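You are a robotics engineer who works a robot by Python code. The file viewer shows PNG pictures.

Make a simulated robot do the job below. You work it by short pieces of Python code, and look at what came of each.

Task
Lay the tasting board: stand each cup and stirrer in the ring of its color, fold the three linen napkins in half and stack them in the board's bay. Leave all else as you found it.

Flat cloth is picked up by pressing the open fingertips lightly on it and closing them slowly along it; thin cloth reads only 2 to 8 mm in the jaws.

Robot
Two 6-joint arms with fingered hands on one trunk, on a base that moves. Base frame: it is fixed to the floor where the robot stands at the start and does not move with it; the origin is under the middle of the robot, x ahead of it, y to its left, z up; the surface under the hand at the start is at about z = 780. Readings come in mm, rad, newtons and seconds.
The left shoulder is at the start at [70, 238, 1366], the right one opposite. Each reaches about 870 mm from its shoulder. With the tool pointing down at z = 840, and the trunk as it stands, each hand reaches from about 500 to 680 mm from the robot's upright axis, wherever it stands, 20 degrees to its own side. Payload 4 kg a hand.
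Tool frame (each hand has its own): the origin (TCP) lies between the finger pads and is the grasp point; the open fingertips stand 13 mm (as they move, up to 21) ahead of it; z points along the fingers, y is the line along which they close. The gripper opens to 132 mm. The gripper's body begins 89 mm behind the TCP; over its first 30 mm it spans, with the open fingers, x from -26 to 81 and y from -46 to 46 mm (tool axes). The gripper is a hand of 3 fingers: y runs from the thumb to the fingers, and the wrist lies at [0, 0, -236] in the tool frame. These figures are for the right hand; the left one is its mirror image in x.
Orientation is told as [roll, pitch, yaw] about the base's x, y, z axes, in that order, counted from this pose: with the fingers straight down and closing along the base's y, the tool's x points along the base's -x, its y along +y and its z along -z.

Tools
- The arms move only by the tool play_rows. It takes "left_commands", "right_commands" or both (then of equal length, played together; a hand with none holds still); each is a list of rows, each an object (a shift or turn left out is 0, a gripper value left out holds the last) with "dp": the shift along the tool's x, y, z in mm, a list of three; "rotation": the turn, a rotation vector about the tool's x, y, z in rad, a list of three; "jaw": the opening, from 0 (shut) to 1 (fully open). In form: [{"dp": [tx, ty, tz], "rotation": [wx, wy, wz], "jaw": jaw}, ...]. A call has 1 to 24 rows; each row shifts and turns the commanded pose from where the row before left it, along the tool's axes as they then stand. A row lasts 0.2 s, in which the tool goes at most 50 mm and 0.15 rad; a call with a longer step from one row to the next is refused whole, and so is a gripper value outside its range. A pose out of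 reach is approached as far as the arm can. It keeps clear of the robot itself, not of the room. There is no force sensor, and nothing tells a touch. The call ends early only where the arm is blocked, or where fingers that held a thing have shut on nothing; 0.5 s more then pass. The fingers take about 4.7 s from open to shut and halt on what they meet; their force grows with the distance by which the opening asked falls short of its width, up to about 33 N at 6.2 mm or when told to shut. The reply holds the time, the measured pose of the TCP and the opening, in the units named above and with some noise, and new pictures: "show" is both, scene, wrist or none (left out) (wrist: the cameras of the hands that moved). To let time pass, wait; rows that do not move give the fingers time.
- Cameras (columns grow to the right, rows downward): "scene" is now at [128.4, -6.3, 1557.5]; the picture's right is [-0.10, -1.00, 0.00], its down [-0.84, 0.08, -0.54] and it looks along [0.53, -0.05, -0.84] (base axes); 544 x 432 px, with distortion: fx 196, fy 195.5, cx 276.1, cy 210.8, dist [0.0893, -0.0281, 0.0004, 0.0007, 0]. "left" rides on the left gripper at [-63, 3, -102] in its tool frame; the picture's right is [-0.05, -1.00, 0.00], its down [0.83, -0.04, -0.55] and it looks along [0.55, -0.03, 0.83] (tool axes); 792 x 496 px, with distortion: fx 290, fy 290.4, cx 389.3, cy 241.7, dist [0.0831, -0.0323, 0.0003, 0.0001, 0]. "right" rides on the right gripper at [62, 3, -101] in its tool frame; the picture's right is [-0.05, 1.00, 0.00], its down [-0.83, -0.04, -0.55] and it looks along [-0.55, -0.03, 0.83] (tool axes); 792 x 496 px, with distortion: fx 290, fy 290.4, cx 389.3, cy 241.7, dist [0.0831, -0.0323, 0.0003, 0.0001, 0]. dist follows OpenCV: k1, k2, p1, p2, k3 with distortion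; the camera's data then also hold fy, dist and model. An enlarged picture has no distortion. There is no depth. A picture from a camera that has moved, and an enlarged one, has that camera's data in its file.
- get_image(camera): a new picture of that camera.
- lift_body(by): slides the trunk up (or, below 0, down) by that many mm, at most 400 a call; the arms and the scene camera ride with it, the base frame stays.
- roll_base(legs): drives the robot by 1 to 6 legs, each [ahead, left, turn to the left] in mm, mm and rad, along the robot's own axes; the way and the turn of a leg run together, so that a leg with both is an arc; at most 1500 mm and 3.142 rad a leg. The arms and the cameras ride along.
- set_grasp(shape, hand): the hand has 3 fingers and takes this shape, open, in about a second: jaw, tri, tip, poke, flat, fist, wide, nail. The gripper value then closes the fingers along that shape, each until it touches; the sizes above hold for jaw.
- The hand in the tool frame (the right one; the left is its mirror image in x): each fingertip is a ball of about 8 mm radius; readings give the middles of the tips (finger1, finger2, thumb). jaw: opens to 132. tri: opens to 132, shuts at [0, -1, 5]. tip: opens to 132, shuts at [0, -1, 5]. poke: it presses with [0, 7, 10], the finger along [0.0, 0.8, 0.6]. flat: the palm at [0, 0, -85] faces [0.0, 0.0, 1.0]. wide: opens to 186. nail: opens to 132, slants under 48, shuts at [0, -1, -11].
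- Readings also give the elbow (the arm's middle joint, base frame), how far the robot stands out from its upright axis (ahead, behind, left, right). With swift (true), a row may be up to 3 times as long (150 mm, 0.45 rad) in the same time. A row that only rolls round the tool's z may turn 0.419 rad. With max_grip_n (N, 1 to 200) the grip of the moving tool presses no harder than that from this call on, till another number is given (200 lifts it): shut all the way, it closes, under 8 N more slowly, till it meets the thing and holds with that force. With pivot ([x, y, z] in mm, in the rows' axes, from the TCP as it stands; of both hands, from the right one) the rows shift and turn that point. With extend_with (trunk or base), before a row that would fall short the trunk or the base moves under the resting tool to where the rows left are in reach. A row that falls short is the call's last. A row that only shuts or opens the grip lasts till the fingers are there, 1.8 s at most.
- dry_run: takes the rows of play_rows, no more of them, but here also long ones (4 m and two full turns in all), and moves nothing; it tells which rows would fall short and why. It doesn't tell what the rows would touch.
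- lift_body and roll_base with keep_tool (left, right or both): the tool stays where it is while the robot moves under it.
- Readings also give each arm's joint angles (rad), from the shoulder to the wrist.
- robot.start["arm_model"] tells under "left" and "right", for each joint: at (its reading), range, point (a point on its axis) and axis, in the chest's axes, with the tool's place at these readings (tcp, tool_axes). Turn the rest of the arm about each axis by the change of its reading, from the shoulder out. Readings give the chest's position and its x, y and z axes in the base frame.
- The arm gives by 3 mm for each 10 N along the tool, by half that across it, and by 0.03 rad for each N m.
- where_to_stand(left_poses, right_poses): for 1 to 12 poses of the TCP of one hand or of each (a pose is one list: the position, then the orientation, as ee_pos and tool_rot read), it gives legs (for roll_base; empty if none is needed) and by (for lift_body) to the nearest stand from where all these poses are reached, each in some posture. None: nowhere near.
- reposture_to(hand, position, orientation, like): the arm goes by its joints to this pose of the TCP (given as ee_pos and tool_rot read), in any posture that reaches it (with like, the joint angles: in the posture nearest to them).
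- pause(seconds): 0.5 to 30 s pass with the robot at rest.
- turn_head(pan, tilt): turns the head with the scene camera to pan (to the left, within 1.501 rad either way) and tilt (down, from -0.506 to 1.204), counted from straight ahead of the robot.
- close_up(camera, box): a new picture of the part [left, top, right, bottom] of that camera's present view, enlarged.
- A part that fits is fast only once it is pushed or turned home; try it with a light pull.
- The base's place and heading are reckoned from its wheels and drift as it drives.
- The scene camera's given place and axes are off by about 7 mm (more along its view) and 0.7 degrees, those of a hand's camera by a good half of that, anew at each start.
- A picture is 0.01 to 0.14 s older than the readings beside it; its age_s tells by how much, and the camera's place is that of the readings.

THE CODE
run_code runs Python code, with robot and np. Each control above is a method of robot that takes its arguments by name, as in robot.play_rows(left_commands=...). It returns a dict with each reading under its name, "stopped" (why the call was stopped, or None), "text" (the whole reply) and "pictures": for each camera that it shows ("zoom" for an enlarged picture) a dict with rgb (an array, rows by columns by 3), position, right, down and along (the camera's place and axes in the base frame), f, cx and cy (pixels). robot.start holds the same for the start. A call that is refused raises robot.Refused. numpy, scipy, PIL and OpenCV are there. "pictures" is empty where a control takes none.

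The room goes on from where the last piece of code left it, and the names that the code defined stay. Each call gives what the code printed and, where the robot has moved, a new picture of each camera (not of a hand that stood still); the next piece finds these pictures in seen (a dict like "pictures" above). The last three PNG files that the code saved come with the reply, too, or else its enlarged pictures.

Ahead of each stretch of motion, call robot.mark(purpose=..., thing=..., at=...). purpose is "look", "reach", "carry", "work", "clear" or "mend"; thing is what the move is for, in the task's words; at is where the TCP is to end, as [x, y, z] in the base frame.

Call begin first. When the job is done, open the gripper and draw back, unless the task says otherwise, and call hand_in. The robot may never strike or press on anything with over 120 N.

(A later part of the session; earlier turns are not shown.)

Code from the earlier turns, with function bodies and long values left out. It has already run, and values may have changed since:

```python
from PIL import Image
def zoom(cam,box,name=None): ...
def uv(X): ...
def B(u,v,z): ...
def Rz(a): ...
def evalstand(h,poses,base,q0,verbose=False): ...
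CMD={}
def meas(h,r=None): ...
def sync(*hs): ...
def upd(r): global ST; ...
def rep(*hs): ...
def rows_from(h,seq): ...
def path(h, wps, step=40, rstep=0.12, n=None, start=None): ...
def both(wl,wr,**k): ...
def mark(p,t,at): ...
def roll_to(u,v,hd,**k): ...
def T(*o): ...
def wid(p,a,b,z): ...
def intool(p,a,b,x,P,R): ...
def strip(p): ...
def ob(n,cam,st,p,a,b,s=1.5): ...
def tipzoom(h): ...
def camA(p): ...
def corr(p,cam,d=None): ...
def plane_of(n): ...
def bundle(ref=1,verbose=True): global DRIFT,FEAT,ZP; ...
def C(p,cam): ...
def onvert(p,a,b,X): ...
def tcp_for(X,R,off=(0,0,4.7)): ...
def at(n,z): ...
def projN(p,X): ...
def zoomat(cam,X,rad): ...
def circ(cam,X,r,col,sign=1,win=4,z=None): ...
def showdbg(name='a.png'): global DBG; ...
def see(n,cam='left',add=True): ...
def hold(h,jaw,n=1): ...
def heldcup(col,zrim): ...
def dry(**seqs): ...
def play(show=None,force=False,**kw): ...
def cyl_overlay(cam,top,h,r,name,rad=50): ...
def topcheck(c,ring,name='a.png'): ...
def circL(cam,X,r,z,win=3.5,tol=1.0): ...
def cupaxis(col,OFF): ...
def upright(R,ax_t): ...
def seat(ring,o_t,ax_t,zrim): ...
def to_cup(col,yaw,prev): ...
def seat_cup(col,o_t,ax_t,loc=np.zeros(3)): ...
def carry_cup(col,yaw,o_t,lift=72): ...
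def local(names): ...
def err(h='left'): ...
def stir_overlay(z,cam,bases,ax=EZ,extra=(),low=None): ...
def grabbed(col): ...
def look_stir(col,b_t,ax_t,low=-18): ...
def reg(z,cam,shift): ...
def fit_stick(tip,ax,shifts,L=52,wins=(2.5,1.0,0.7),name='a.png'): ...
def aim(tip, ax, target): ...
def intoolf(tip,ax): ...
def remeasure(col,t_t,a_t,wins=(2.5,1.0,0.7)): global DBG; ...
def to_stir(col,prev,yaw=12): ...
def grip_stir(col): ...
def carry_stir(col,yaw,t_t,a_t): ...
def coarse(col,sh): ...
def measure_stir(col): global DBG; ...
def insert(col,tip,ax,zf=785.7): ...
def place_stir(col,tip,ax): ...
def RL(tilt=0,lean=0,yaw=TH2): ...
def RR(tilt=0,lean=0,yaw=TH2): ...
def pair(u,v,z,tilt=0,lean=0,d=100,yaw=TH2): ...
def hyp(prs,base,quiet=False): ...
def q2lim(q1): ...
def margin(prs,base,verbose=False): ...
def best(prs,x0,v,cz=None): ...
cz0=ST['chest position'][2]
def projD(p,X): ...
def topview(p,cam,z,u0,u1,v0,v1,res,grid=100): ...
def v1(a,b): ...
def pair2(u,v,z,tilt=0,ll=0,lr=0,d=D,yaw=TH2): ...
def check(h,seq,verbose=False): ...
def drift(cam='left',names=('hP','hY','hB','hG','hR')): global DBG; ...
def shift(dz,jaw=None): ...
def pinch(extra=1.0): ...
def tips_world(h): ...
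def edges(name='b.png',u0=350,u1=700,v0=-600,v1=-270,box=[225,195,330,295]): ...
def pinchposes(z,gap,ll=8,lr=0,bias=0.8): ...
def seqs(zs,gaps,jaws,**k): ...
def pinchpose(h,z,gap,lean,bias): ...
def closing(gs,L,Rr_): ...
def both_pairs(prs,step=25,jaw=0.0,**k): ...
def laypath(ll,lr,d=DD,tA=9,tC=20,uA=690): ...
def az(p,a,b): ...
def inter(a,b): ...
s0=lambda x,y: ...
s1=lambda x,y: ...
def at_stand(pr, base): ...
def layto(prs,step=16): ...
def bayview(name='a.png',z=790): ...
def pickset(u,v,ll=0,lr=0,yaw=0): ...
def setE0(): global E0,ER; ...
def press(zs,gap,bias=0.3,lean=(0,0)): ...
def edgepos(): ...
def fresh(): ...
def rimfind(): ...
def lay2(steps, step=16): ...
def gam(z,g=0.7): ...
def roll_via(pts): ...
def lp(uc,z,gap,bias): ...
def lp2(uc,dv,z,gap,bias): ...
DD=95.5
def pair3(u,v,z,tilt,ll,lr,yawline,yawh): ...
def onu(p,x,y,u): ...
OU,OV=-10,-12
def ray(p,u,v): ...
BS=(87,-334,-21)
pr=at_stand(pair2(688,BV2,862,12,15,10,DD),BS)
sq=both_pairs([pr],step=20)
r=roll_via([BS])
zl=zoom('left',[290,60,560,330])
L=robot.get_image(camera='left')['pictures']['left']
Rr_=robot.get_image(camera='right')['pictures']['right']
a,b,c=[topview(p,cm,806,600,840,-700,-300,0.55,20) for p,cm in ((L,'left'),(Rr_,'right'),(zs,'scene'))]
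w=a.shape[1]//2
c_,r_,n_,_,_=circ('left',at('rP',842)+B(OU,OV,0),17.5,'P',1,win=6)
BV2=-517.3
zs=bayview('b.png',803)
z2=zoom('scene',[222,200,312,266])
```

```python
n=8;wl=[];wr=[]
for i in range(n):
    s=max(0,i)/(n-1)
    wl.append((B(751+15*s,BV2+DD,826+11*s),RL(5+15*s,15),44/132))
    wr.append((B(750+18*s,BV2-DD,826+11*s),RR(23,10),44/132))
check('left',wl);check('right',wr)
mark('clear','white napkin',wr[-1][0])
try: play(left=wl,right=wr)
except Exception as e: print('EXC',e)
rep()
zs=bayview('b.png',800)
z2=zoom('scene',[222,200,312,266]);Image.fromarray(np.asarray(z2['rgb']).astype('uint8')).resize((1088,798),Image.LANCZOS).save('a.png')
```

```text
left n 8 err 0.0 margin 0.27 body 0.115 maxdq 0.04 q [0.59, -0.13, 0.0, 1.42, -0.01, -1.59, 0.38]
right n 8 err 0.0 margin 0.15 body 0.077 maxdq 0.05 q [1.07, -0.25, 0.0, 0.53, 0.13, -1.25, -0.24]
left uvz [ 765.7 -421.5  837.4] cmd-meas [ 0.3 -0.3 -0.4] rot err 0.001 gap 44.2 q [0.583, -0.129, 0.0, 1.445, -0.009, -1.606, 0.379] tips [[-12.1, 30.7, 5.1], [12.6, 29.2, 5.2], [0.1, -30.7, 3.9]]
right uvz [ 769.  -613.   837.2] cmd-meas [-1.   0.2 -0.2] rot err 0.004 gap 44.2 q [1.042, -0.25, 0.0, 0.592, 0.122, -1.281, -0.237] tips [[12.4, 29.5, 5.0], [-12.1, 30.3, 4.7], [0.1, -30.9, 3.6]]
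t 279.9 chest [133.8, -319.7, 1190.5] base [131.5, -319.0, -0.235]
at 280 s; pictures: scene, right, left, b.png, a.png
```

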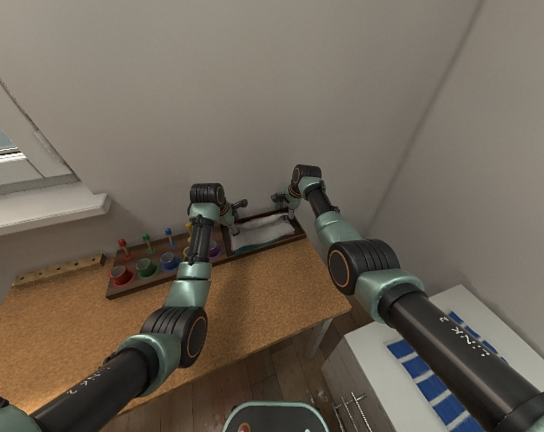

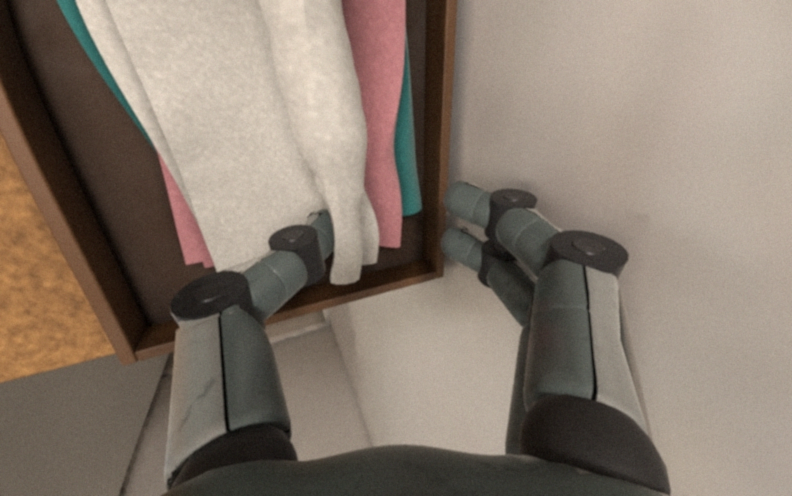

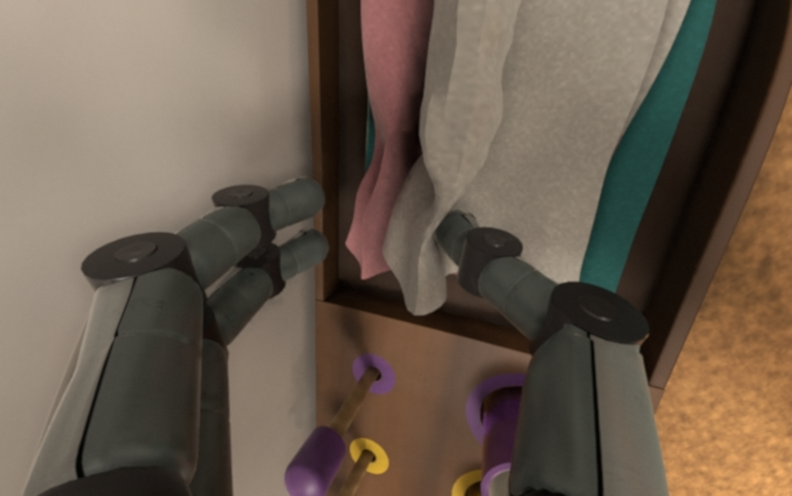

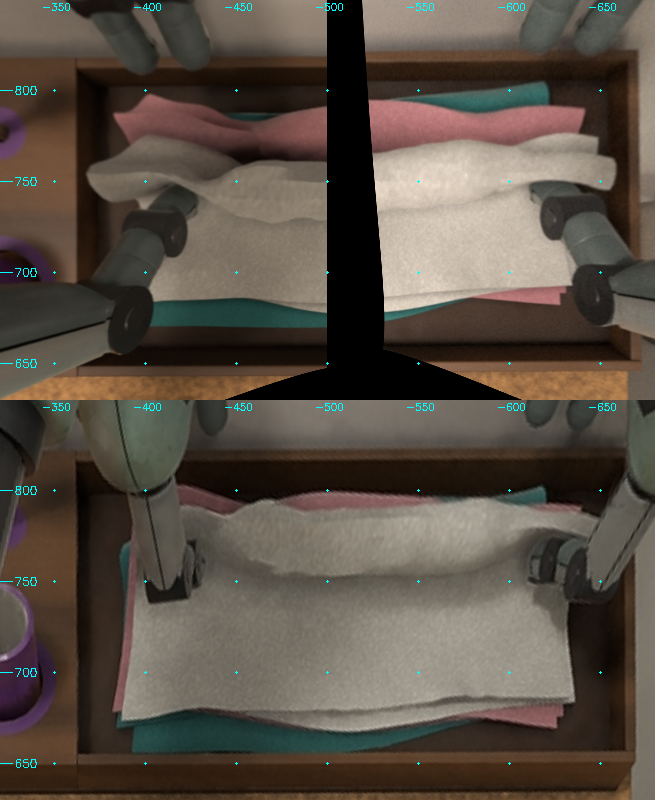

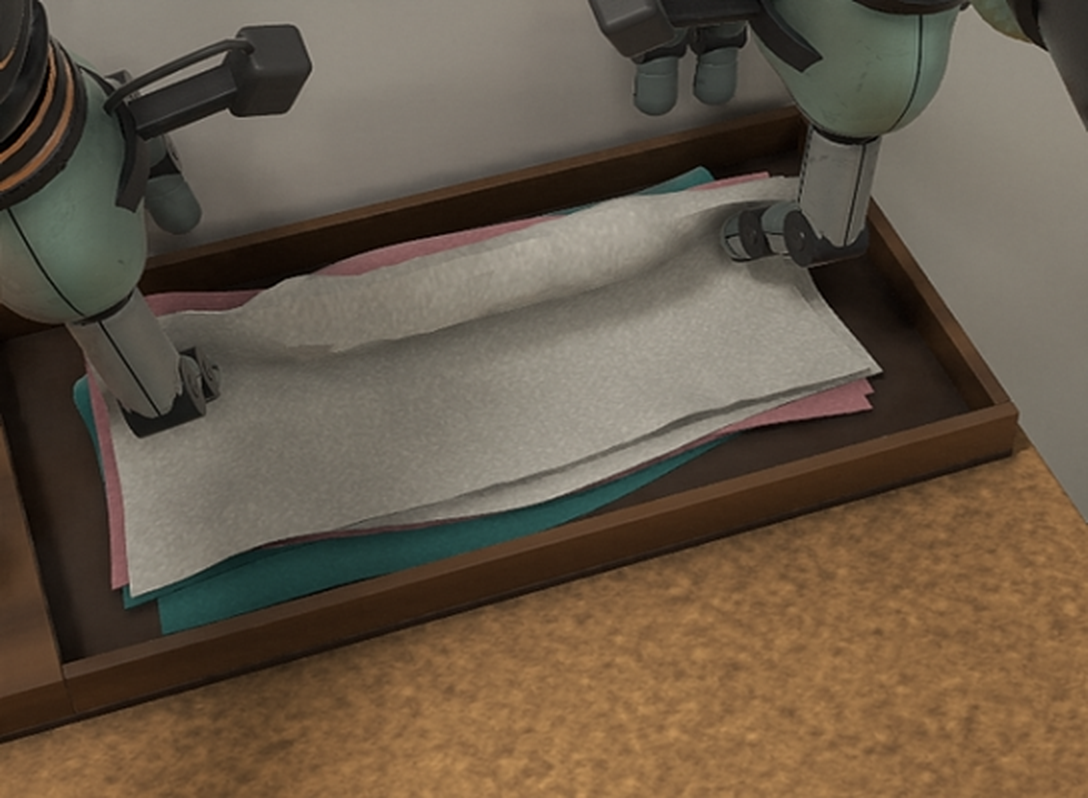

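```python
def thp(h,u,z,tilt,gap):
    R=RL(tilt,15) if h=='left' else RR(tilt,10)
    off=uv(R@np.array([0,-(gap/2+9),4.0]));v=BV2+(DD if h=='left' else -DD)
    return B(u-off[0],v,z-off[2]),R,gap/132
for h in CMD: print(tips_world(h))
steps=[(747,823,25,39),(753,824,28,34),(759,826,30,29),(765,828,32,24),(769,832,33,24),(769,842,33,24),(764,858,31,24),(752,874,28,30)]
sq={h:[thp(h,*s) for s in steps] for h in ('left','right')}
for h in sq:
    check(h,sq[h]);print([np.round(uv(P+R@np.array([0,j*66+8,5])),0).tolist() for P,R,j in sq[h]])
mark('work','white napkin',sq['right'][-1][0])
try: play(**sq)
except Exception as e: print('EXC',repr(e))
rep()
zs=bayview('b.png',800)
z2=zoom('scene',[222,200,312,266]);Image.fromarray(np.asarray(z2['rgb']).astype('uint8')).resize((1088,798),Image.LANCZOS).save('a.png')
```

```text
[[ 795.4 -434.1  846.2]
 [ 795.9 -410.2  839.6]
 [ 738.2 -422.8  823.3]]
[[ 797.1 -599.5  846.2]
 [ 799.7 -623.6  842.9]
 [ 742.  -612.7  821.8]]
left n 8 err 0.0 margin 0.23 body 0.048 maxdq 0.10 q [0.58, -0.17, 0.0, 1.57, -0.1, -1.6, 0.34]
[[798.0, -423.0, 846.0], [798.0, -423.0, 847.0], [799.0, -423.0, 848.0], [800.0, -423.0, 849.0], [804.0, -423.0, 854.0], [804.0, -423.0, 864.0], [800.0, -423.0, 878.0], [794.0, -423.0, 895.0]]
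right n 8 err 0.0 margin 0.14 body 0.074 maxdq 0.10 q [0.99, -0.26, 0.0, 0.82, 0.12, -1.38, -0.24]
[[798.0, -612.0, 846.0], [798.0, -612.0, 847.0], [799.0, -612.0, 848.0], [800.0, -612.0, 849.0], [804.0, -612.0, 854.0], [804.0, -612.0, 864.0], [800.0, -612.0, 878.0], [794.0, -612.0, 895.0]]
left uvz [ 771.  -421.8  889.2] cmd-meas [ 0.4 -0.  -0.5] rot err 0.004 gap 28.8 q [0.569, -0.175, 0.0, 1.597, -0.099, -1.614, 0.333] tips [[-11.8, 23.8, 5.2], [11.7, 23.1, 5.8], [0.0, -23.8, 4.2]]
right uvz [ 771.1 -612.8  888.6] cmd-meas [0.3 0.  0.1] rot err 0.004 gap 28.2 q [0.963, -0.262, 0.0, 0.871, 0.115, -1.401, -0.236] tips [[12.2, 21.3, 6.5], [-11.7, 23.0, 5.3], [0.8, -24.4, 4.9]]
t 282.0 chest [133.8, -319.7, 1190.5] base [131.5, -319.0, -0.235]
at 282 s; pictures: scene, right, left, b.png, a.png
```

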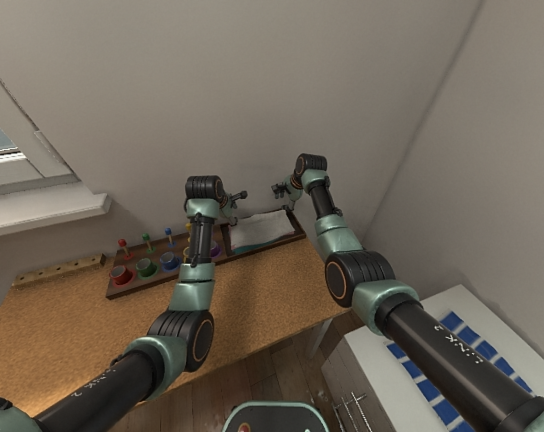

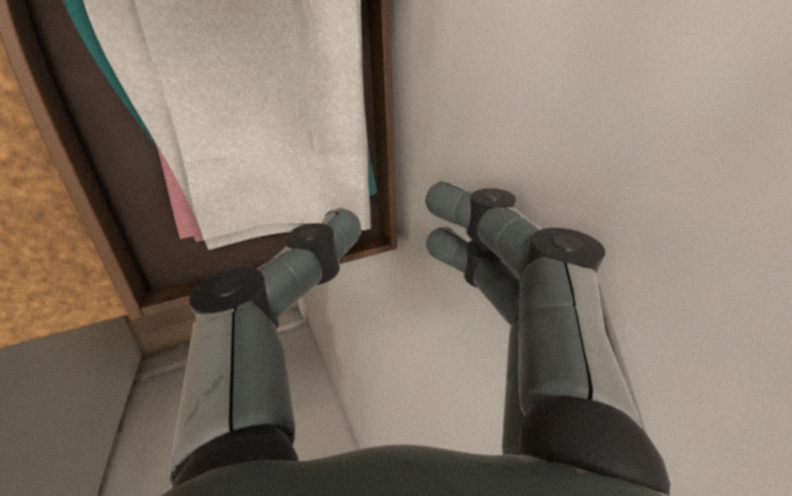

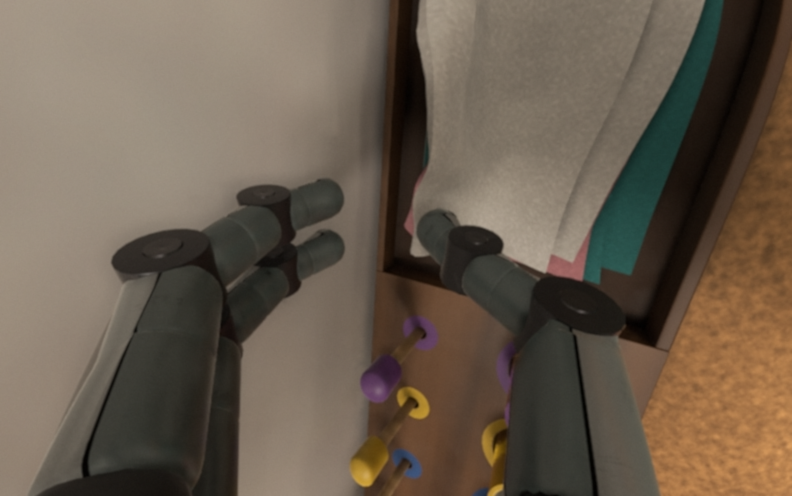

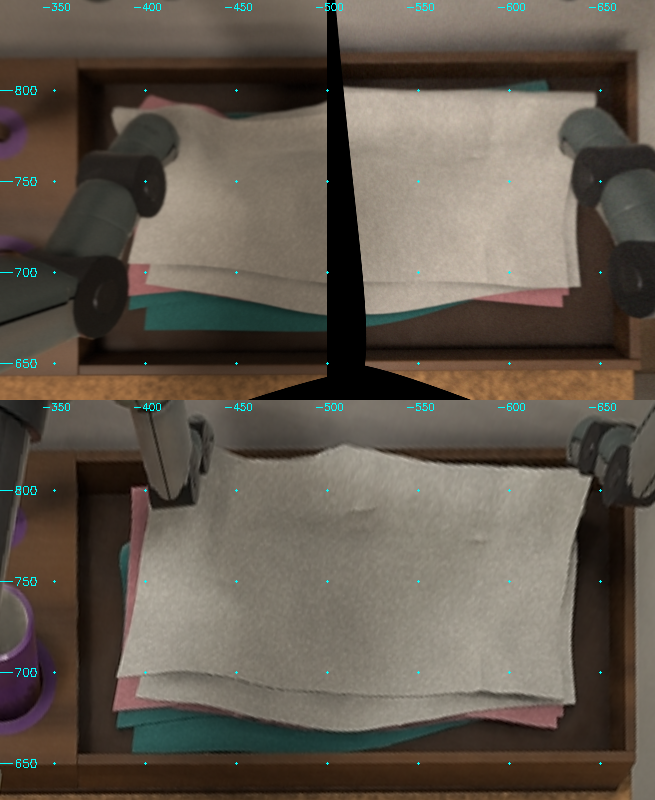

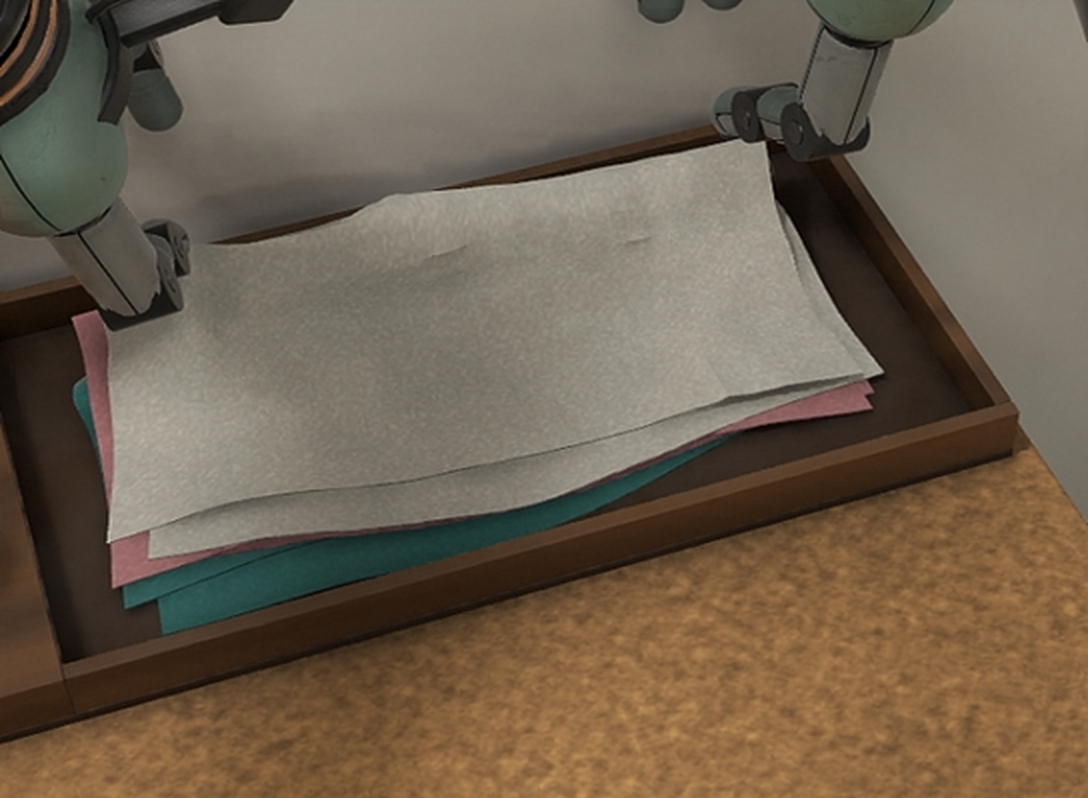

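```python
L1=robot.get_image(camera='left')['pictures']['left'];R1=robot.get_image(camera='right')['pictures']['right']
zl1=zoom('left',[370,130,650,305]);zr1=zoom('right',[150,120,430,295])
pr=pair2(712,BV2,915,20,15,10,DD)
sq=both([(*pr[0],70/132)],[(*pr[1],70/132)],step=12)
for h in sq: check(h,sq[h])
mark('clear','white napkin',pr[1][0])
play(**sq);rep()
zs=bayview('b.png',800)
z2=zoom('scene',[222,200,312,266]);Image.fromarray(np.asarray(z2['rgb']).astype('uint8')).resize((1088,798),Image.LANCZOS).save('a.png')
Image.fromarray(np.hstack([np.asarray(zl1['rgb']),np.asarray(zr1['rgb'])]).astype('uint8')).save('c.png')
```

```text
left n 7 err 0.0 margin 0.13 body -0.002 maxdq 0.04 q [0.56, -0.24, 0.0, 1.73, -0.12, -1.88, 0.36]
right n 7 err 0.0 margin 0.13 body 0.047 maxdq 0.06 q [0.91, -0.27, 0.0, 1.1, 0.07, -1.71, -0.2]
left uvz [ 710.4 -422.1  914.9] cmd-meas [0.1 0.3 0.1] rot err 0.005 gap 69.4 q [0.557, -0.248, 0.0, 1.749, -0.14, -1.883, 0.347] tips [[-12.4, 42.0, 4.8], [12.0, 43.0, 6.2], [0.1, -43.9, 3.9]]
right uvz [ 713.4 -613.1  914.9] cmd-meas [0.1 0.3 0.1] rot err 0.002 gap 69.4 q [0.895, -0.276, 0.0, 1.127, 0.065, -1.726, -0.202] tips [[12.4, 43.5, 5.2], [-11.2, 42.9, 4.8], [0.0, -43.6, 4.2]]
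t 283.9 chest [133.5, -319.7, 1190.5] base [131.5, -319.0, -0.235]
at 284 s; pictures: scene, right, left, b.png, a.png, c.png
```

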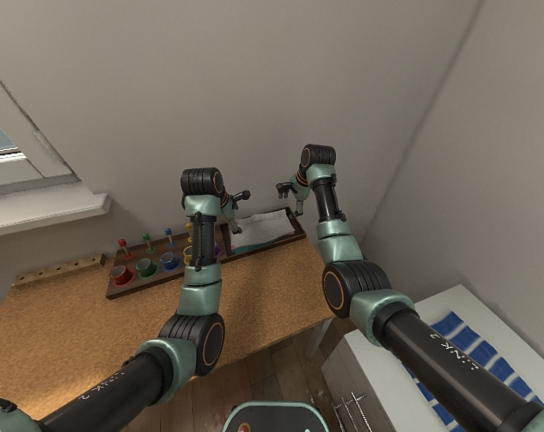

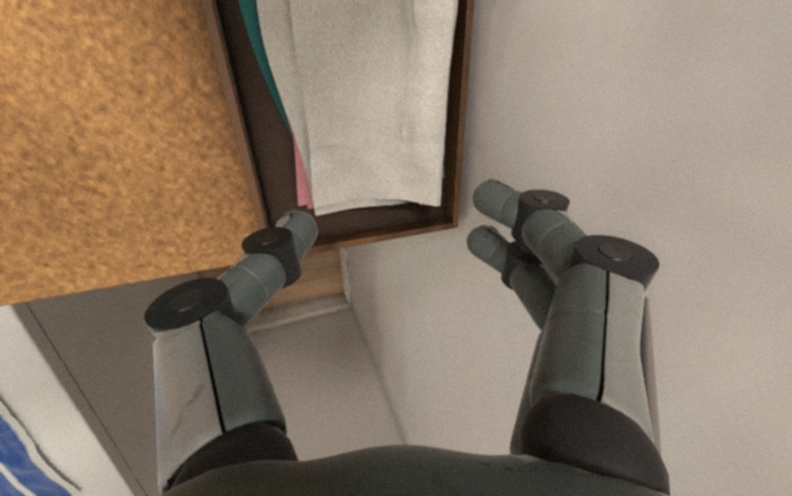

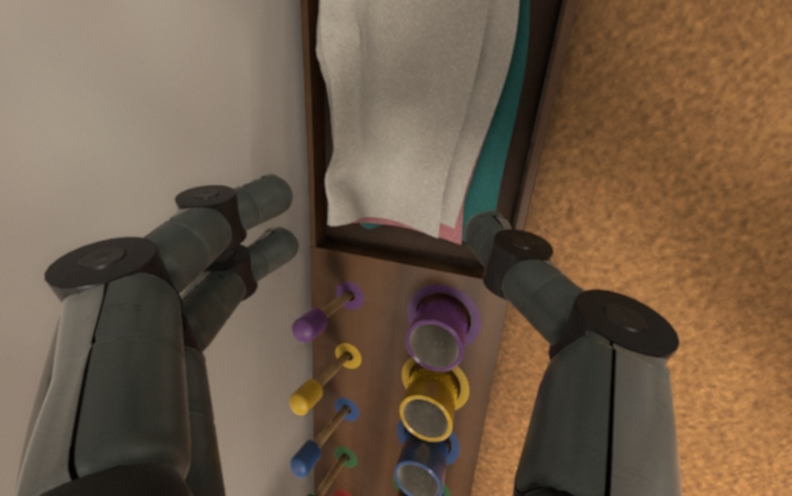

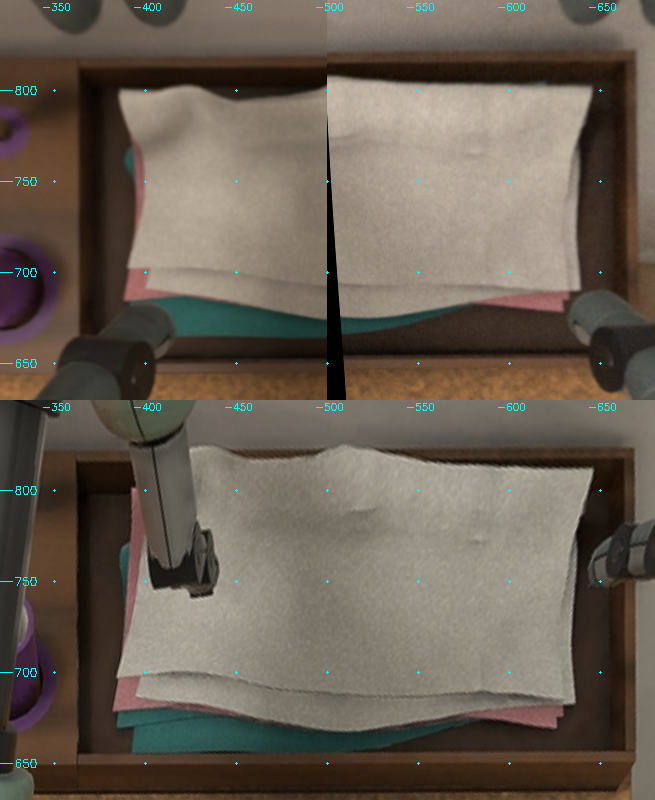

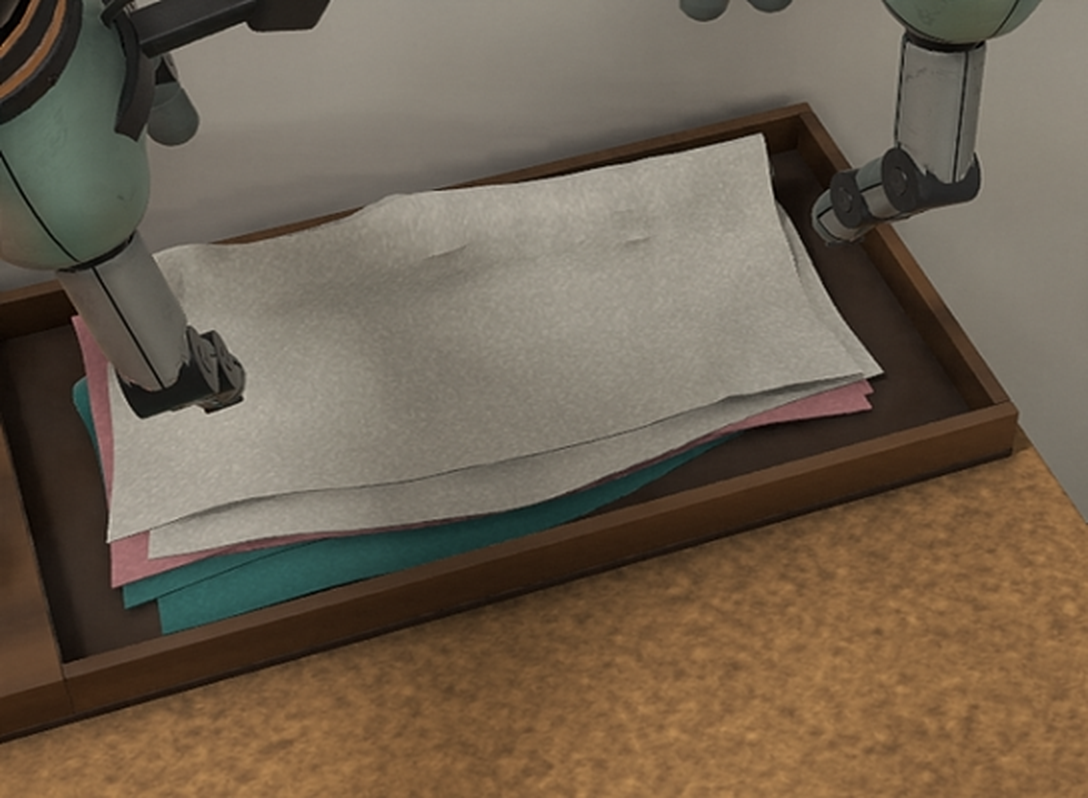

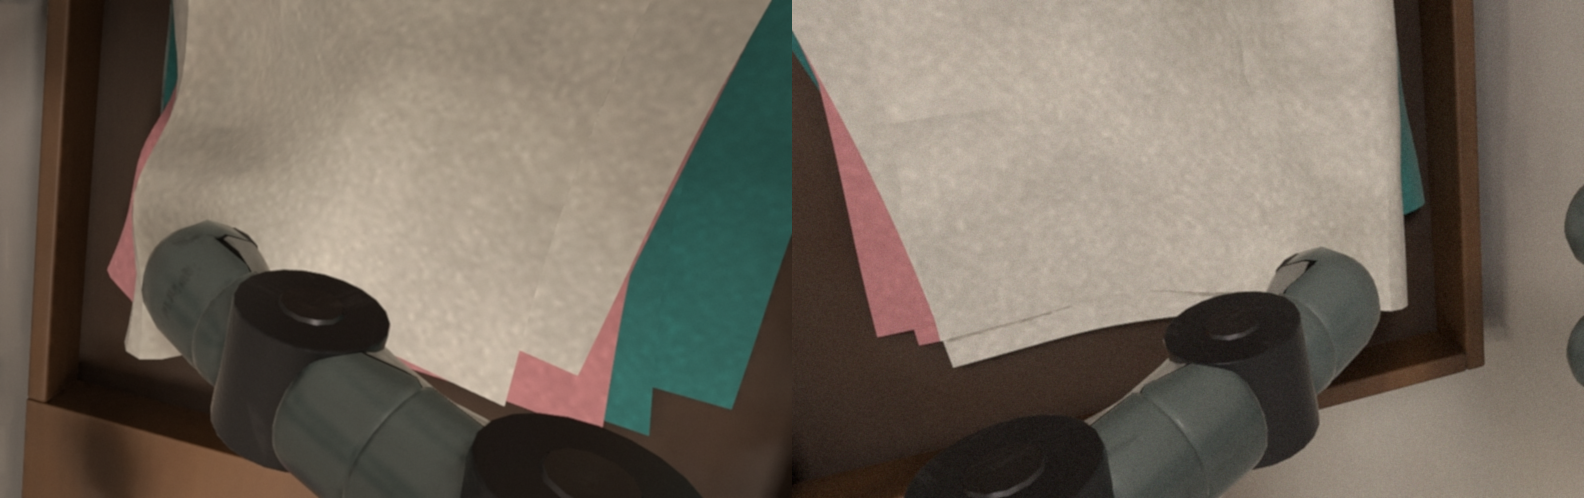

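```python
L2=robot.get_image(camera='left')['pictures']['left'];R2=robot.get_image(camera='right')['pictures']['right']
zl2=zoom('left',[290,130,530,280]);zr2=zoom('right',[250,120,490,270])
Image.fromarray(np.hstack([np.asarray(zl2['rgb']),np.asarray(zr2['rgb'])]).astype('uint8')).save('c.png')
a1,a2,b1,b2,s_=C(zl1,'left'),C(L2,'left'),C(zr1,'right'),C(R2,'right'),C(z2,'scene')
k=np.asarray(z2['rgb']).shape[1]/1088
print('white far-left',T((a1,128,353),(a2,328,226)))
print('white far-right',T((b1,1406-792,307),(b2,441,206),(s_,763*k,135*k)))
print('white top near-left',T((a1,505,405),(a2,439,238),(s_,108*k,542*k)))
print('white low near-left',T((a1,579,374),(a2,454,228),(s_,149*k,559*k)))
print('white top near-right',T((b1,943-792,342),(s_,865*k,375*k)))
print('white low near-right',T((b1,954-792,366),(s_,884*k,376*k)))
print('pink near-left',T((a1,602,426),(s_,112*k,587*k)))
print('pink near-right',T((b1,877-792,336),(s_,872*k,409*k)),T((b1,919-792,344),(s_,873*k,392*k)))
print('teal near-left',T((a1,649,435),(s_,125*k,608*k)),T((a1,731,409),(s_,162*k,634*k)))
print('bay corners',T((a1,50,398),(a2,318,246)),T((b1,1465-792,352),(b2,453,221),(s_,799*k,115*k)))
zc=zoom('left',[270,260,510,496]);Image.fromarray(np.asarray(zc['rgb']).astype('uint8')).save('l.png')
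zc=zoom('scene',[100,215,240,305]);Image.fromarray(np.asarray(zc['rgb']).astype('uint8')).resize((1088,700),Image.LANCZOS).save('a.png')
```

```text
white far-left (array([ 771.5, -401. ,  847.8]), [0.3, 0.3])
white far-right (array([ 786.3, -635. ,  830.7]), [0.3, 0.2, 0.1])
white top near-left (array([ 704.1, -391.4,  809.5]), [2.6, 3.9, 4.3])
white low near-left (array([ 693.6, -401.2,  810.3]), [2.3, 3.2, 3.6])
white top near-right (array([ 692.9, -632.7,  804.8]), [1.2, 1.2])
white low near-right (array([ 693.1, -639.8,  801.2]), [1.3, 1.3])
pink near-left (array([ 689.8, -389.3,  807.8]), [3.8, 3.8])
pink near-right (array([ 681.6, -630.2,  801.1]), [1.3, 1.3]) (array([ 688.2, -633.6,  801. ]), [1.3, 1.3])
teal near-left (array([ 681.8, -390.5,  807.4]), [2.7, 2.7]) (array([ 670.6, -398.6,  805.5]), [2.3, 2.3])
bay corners (array([ 813.3, -361.8,  795.3]), [0.2, 0.2]) (array([ 810.6, -659. ,  811.3]), [0.3, 1.1, 0.8])
at 284 s; pictures: c.png, l.png, a.png
```

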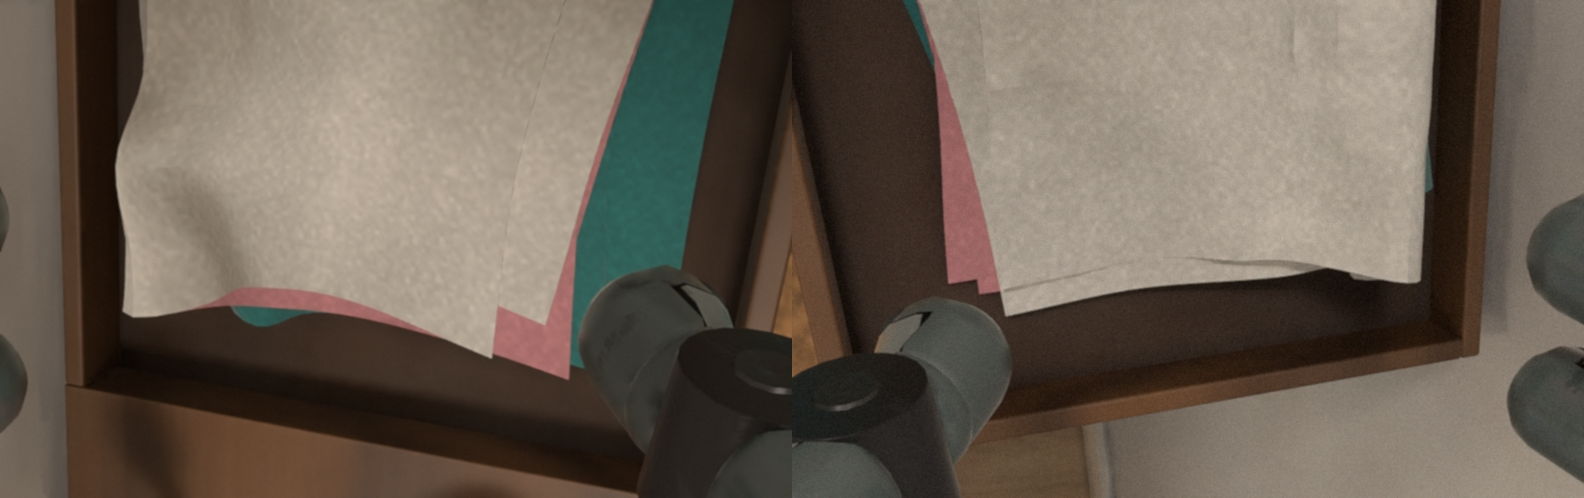

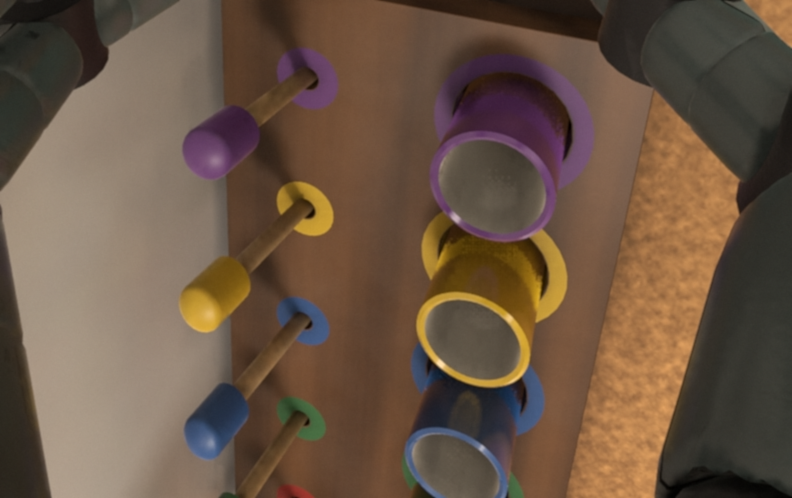

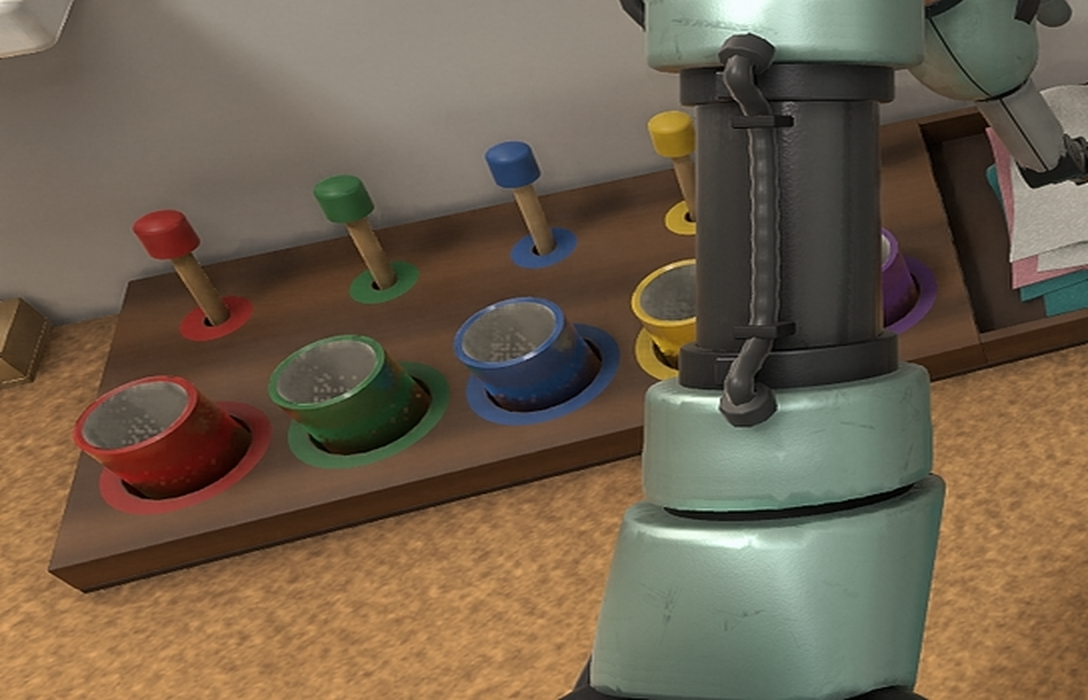

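```python
print('pink far-left',T((a1,108,270),(s_,72*k,316*k)),T((a1,108,270),(s_,100*k,310*k)))
print('teal loop',T((C(zl2,'left'),240,320),(s_,74*k,390*k)))
def patp(z,du=0):
    return (B(760+du,-417,z),RL(8,8)),(B(772+du,-572,z),RR(14,8))
print(margin([patp(870),patp(819)],(90.1,-333.2,-20.76,cz0),True))
for h,(P,R) in zip(('left','right'),patp(819)):
    sg=1 if h=='left' else -1
    print(h,[uv(P+R@np.array(t)) for t in ([12,12,5],[-12,12,5],[0,-13,4])],'cam',uv(P+R@np.array([-63*sg,3,-102])))
```

```text
pink far-left (array([ 795.9, -400.1,  812.9]), [6.7, 6.7]) (array([ 790. , -406.1,  821.6]), [3.0, 3.0])
teal loop (array([ 760.8, -392. ,  818.6]), [3.3, 3.3])
left [ 760. -417.  870.] [0.79, -0.13, 0.0, 1.23, -0.03, -1.84, 0.44] 0.084
right [ 772. -572.  870.] [1.31, -0.32, 0.0, 0.19, 0.08, -1.25, -0.11] -0.086
left [ 760. -417.  819.] [0.74, -0.13, 0.0, 1.16, -0.03, -1.72, 0.44] 0.145
right [ 772. -572.  819.] [1.23, -0.32, 0.0, 0.19, 0.06, -1.15, -0.12] -0.119
-0.1193908488160503
left [array([ 772.6, -405.6,  814.1]), array([ 772.5, -429.4,  817.4]), array([ 747.7, -417.8,  813.3])] cam [ 748.5 -465.4  928.1]
right [array([ 784.2, -559.2,  818.7]), array([ 785.4, -583. ,  815.5]), array([ 760.3, -571.6,  812. ])] cam [ 747.6 -524.2  926.2]
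at 284 s; pictures: none, as the robot has not moved
```

```python
Rp=RL(8,8)
def pp(u,z): return B(u,-418,z)
way=[(B(735,-420,905),RL(15,12),8/132,7),(pp(758,880),Rp,8/132,7),(pp(761,820),Rp,8/132,12)]
sq=path('left',way);sq+=[sq[-1]]*2
check('left',sq)
mark('work','white napkin',pp(761,820))
play(left=sq);rep()
z3=zoom('scene',[222,200,312,266]);Image.fromarray(np.asarray(z3['rgb']).astype('uint8')).resize((1088,798),Image.LANCZOS).save('c.png')
way=[(pp(760,865),Rp,8/132,12),(B(745,-419,892),RL(13,11),40/132,12),(B(712,-421,915),RL(19,15),70/132,12)]
sq=path('left',way);check('left',sq)
mark('clear','white napkin',way[-1][0])
play(left=sq);rep()
zs=bayview('b.png',800)
z2=zoom('scene',[222,200,312,266]);Image.fromarray(np.asarray(z2['rgb']).astype('uint8')).resize((1088,798),Image.LANCZOS).save('a.png')
```

```text
left n 17 err 0.0 margin 0.12 body 0.015 maxdq 0.06 q [0.75, -0.12, 0.0, 1.14, -0.02, -1.71, 0.44]
left uvz [ 761.6 -417.8  819.2] cmd-meas [-0.6 -0.2  0.8] rot err 0.005 gap 8.6 q [0.737, -0.126, 0.0, 1.175, -0.033, -1.721, 0.436] tips [[-12.1, 12.2, 5.5], [11.6, 11.1, 4.9], [-0.5, -13.0, 4.3]]
right uvz [ 713.5 -612.9  914.9] cmd-meas [-0.   0.1  0.1] rot err 0.003 gap 69.4 q [0.895, -0.276, 0.0, 1.129, 0.065, -1.728, -0.202] tips [[12.4, 43.5, 5.2], [-11.2, 42.9, 4.8], [0.0, -43.6, 4.2]]
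t 287.4 chest [133.8, -319.6, 1190.5] base [131.5, -319.0, -0.235]
left n 11 err 0.0 margin 0.12 body 0.015 maxdq 0.09 q [0.58, -0.22, 0.0, 1.71, -0.1, -1.89, 0.37]
left uvz [ 711.9 -420.6  914.5] cmd-meas [ 0.1 -0.4  0.5] rot err 0.005 gap 69.4 q [0.567, -0.23, 0.0, 1.737, -0.113, -1.892, 0.363] tips [[-12.4, 42.8, 5.1], [11.8, 42.4, 5.1], [0.0, -44.2, 4.5]]
right uvz [ 713.4 -613.1  914.9] cmd-meas [0.1 0.3 0.1] rot err 0.003 gap 69.4 q [0.895, -0.276, 0.0, 1.126, 0.066, -1.726, -0.202] tips [[12.4, 43.5, 5.2], [-11.2, 42.9, 4.8], [0.0, -43.6, 4.2]]
t 290.1 chest [133.4, -319.8, 1190.5] base [131.5, -319.0, -0.235]
at 290 s; pictures: scene, c.png, b.png, a.png
```

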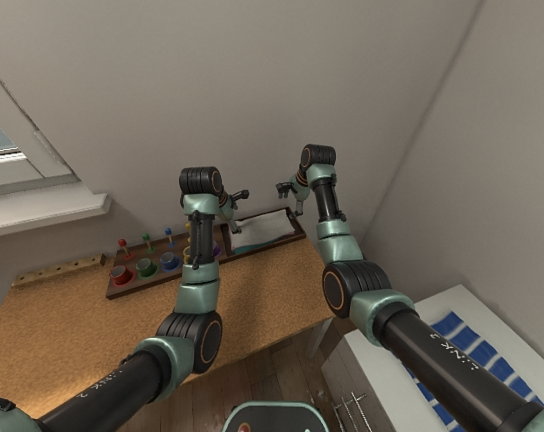

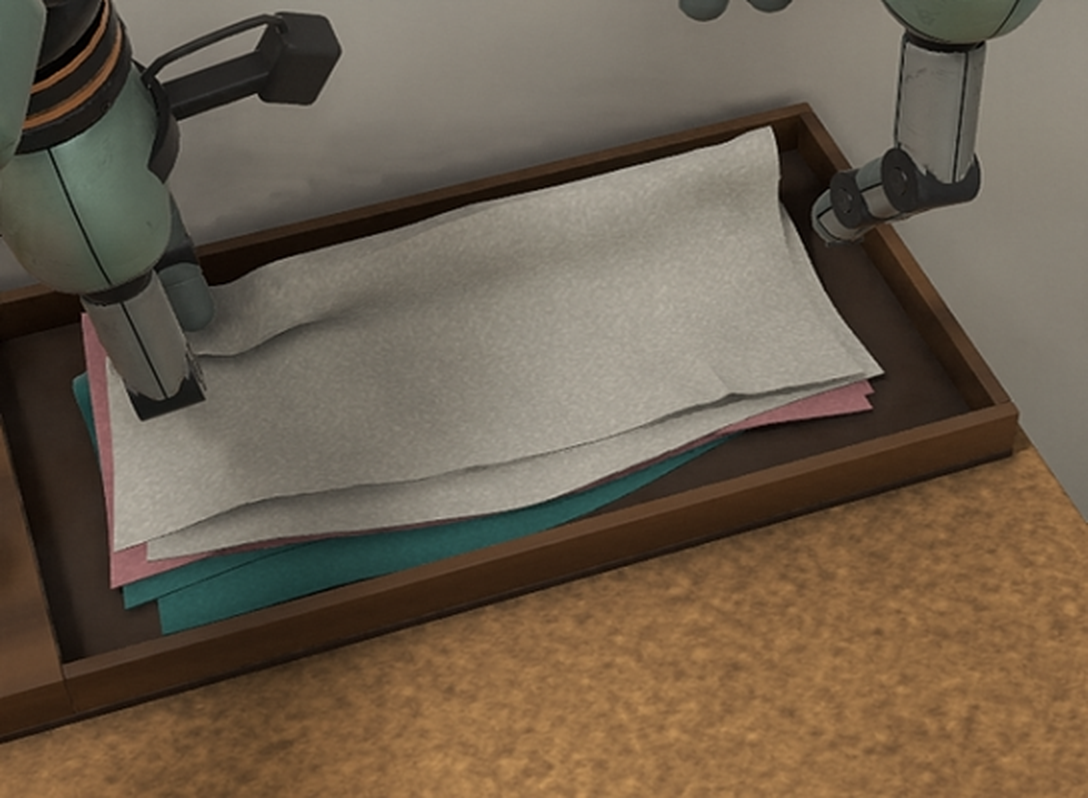

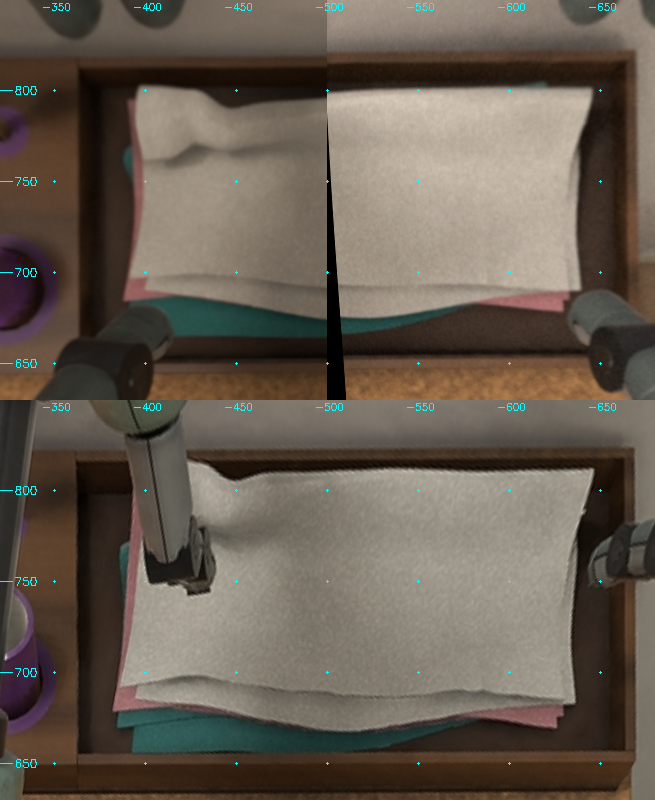

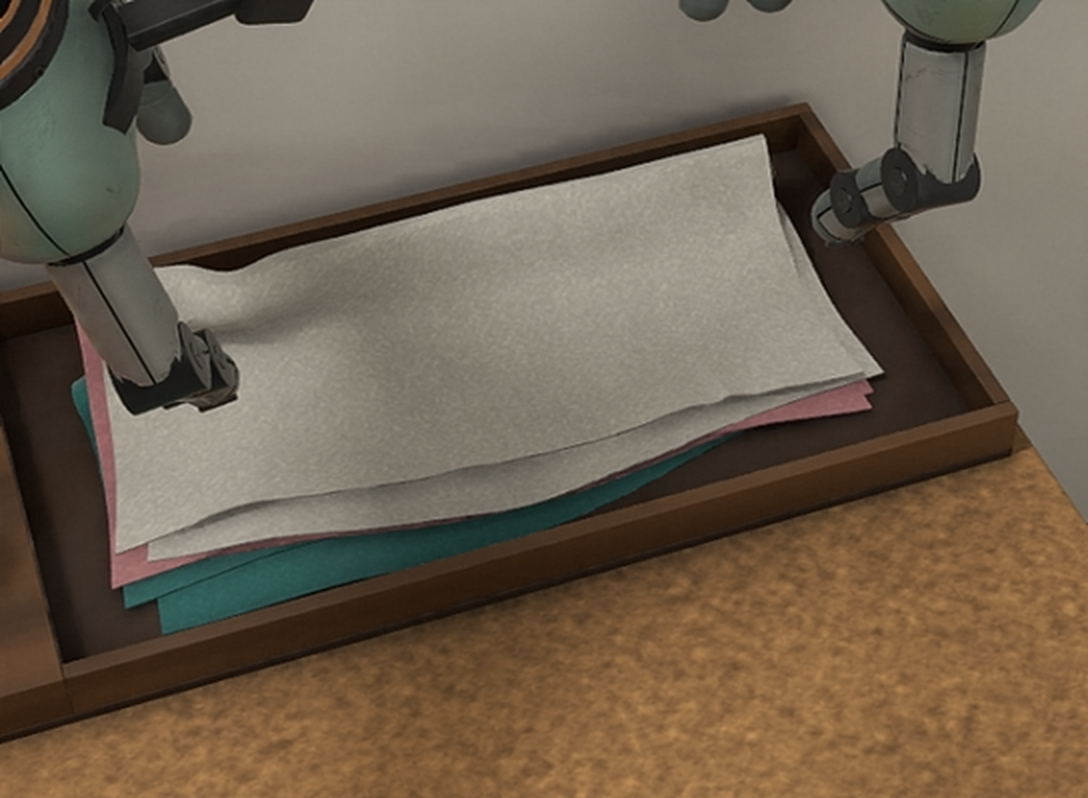

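```python
mark('clear','tasting board',B(590,-530,915))
r=roll_via([(-30,-272,-19)]);print(r['stopped']);rep()
z2=zoom('scene',[225,175,325,250]);Image.fromarray(np.asarray(z2['rgb']).astype('uint8')).resize((1088,816),Image.LANCZOS).save('a.png')
zc=zoom('scene',[120,190,240,270]);Image.fromarray(np.asarray(zc['rgb']).astype('uint8')).resize((1088,725),Image.LANCZOS).save('b.png')
zl=zoom('left',[110,130,440,496]);Image.fromarray(np.asarray(zl['rgb']).astype('uint8')).save('l.png')
```

```text
base [ -38.1 -271.     0. ] -19.33211369774729
None
left uvz [ 593.3 -340.3  914.1] cmd-meas [0. 0. 0.] rot err 0.000 gap 69.4 q [0.569, -0.23, 0.0, 1.733, -0.113, -1.892, 0.363] tips [[-12.4, 42.8, 5.1], [11.8, 42.4, 5.1], [0.0, -44.2, 4.5]]
right uvz [ 599.9 -532.4  914.4] cmd-meas [0. 0. 0.] rot err 0.000 gap 69.4 q [0.895, -0.276, 0.0, 1.126, 0.066, -1.726, -0.202] tips [[12.4, 43.5, 5.2], [-11.2, 42.9, 4.8], [0.0, -43.6, 4.2]]
t 292.1 chest [5.2, -273.2, 1190.5] base [-3.4, -273.6, -0.21]
at 292 s; pictures: scene, right, left, a.png, b.png, l.png
```

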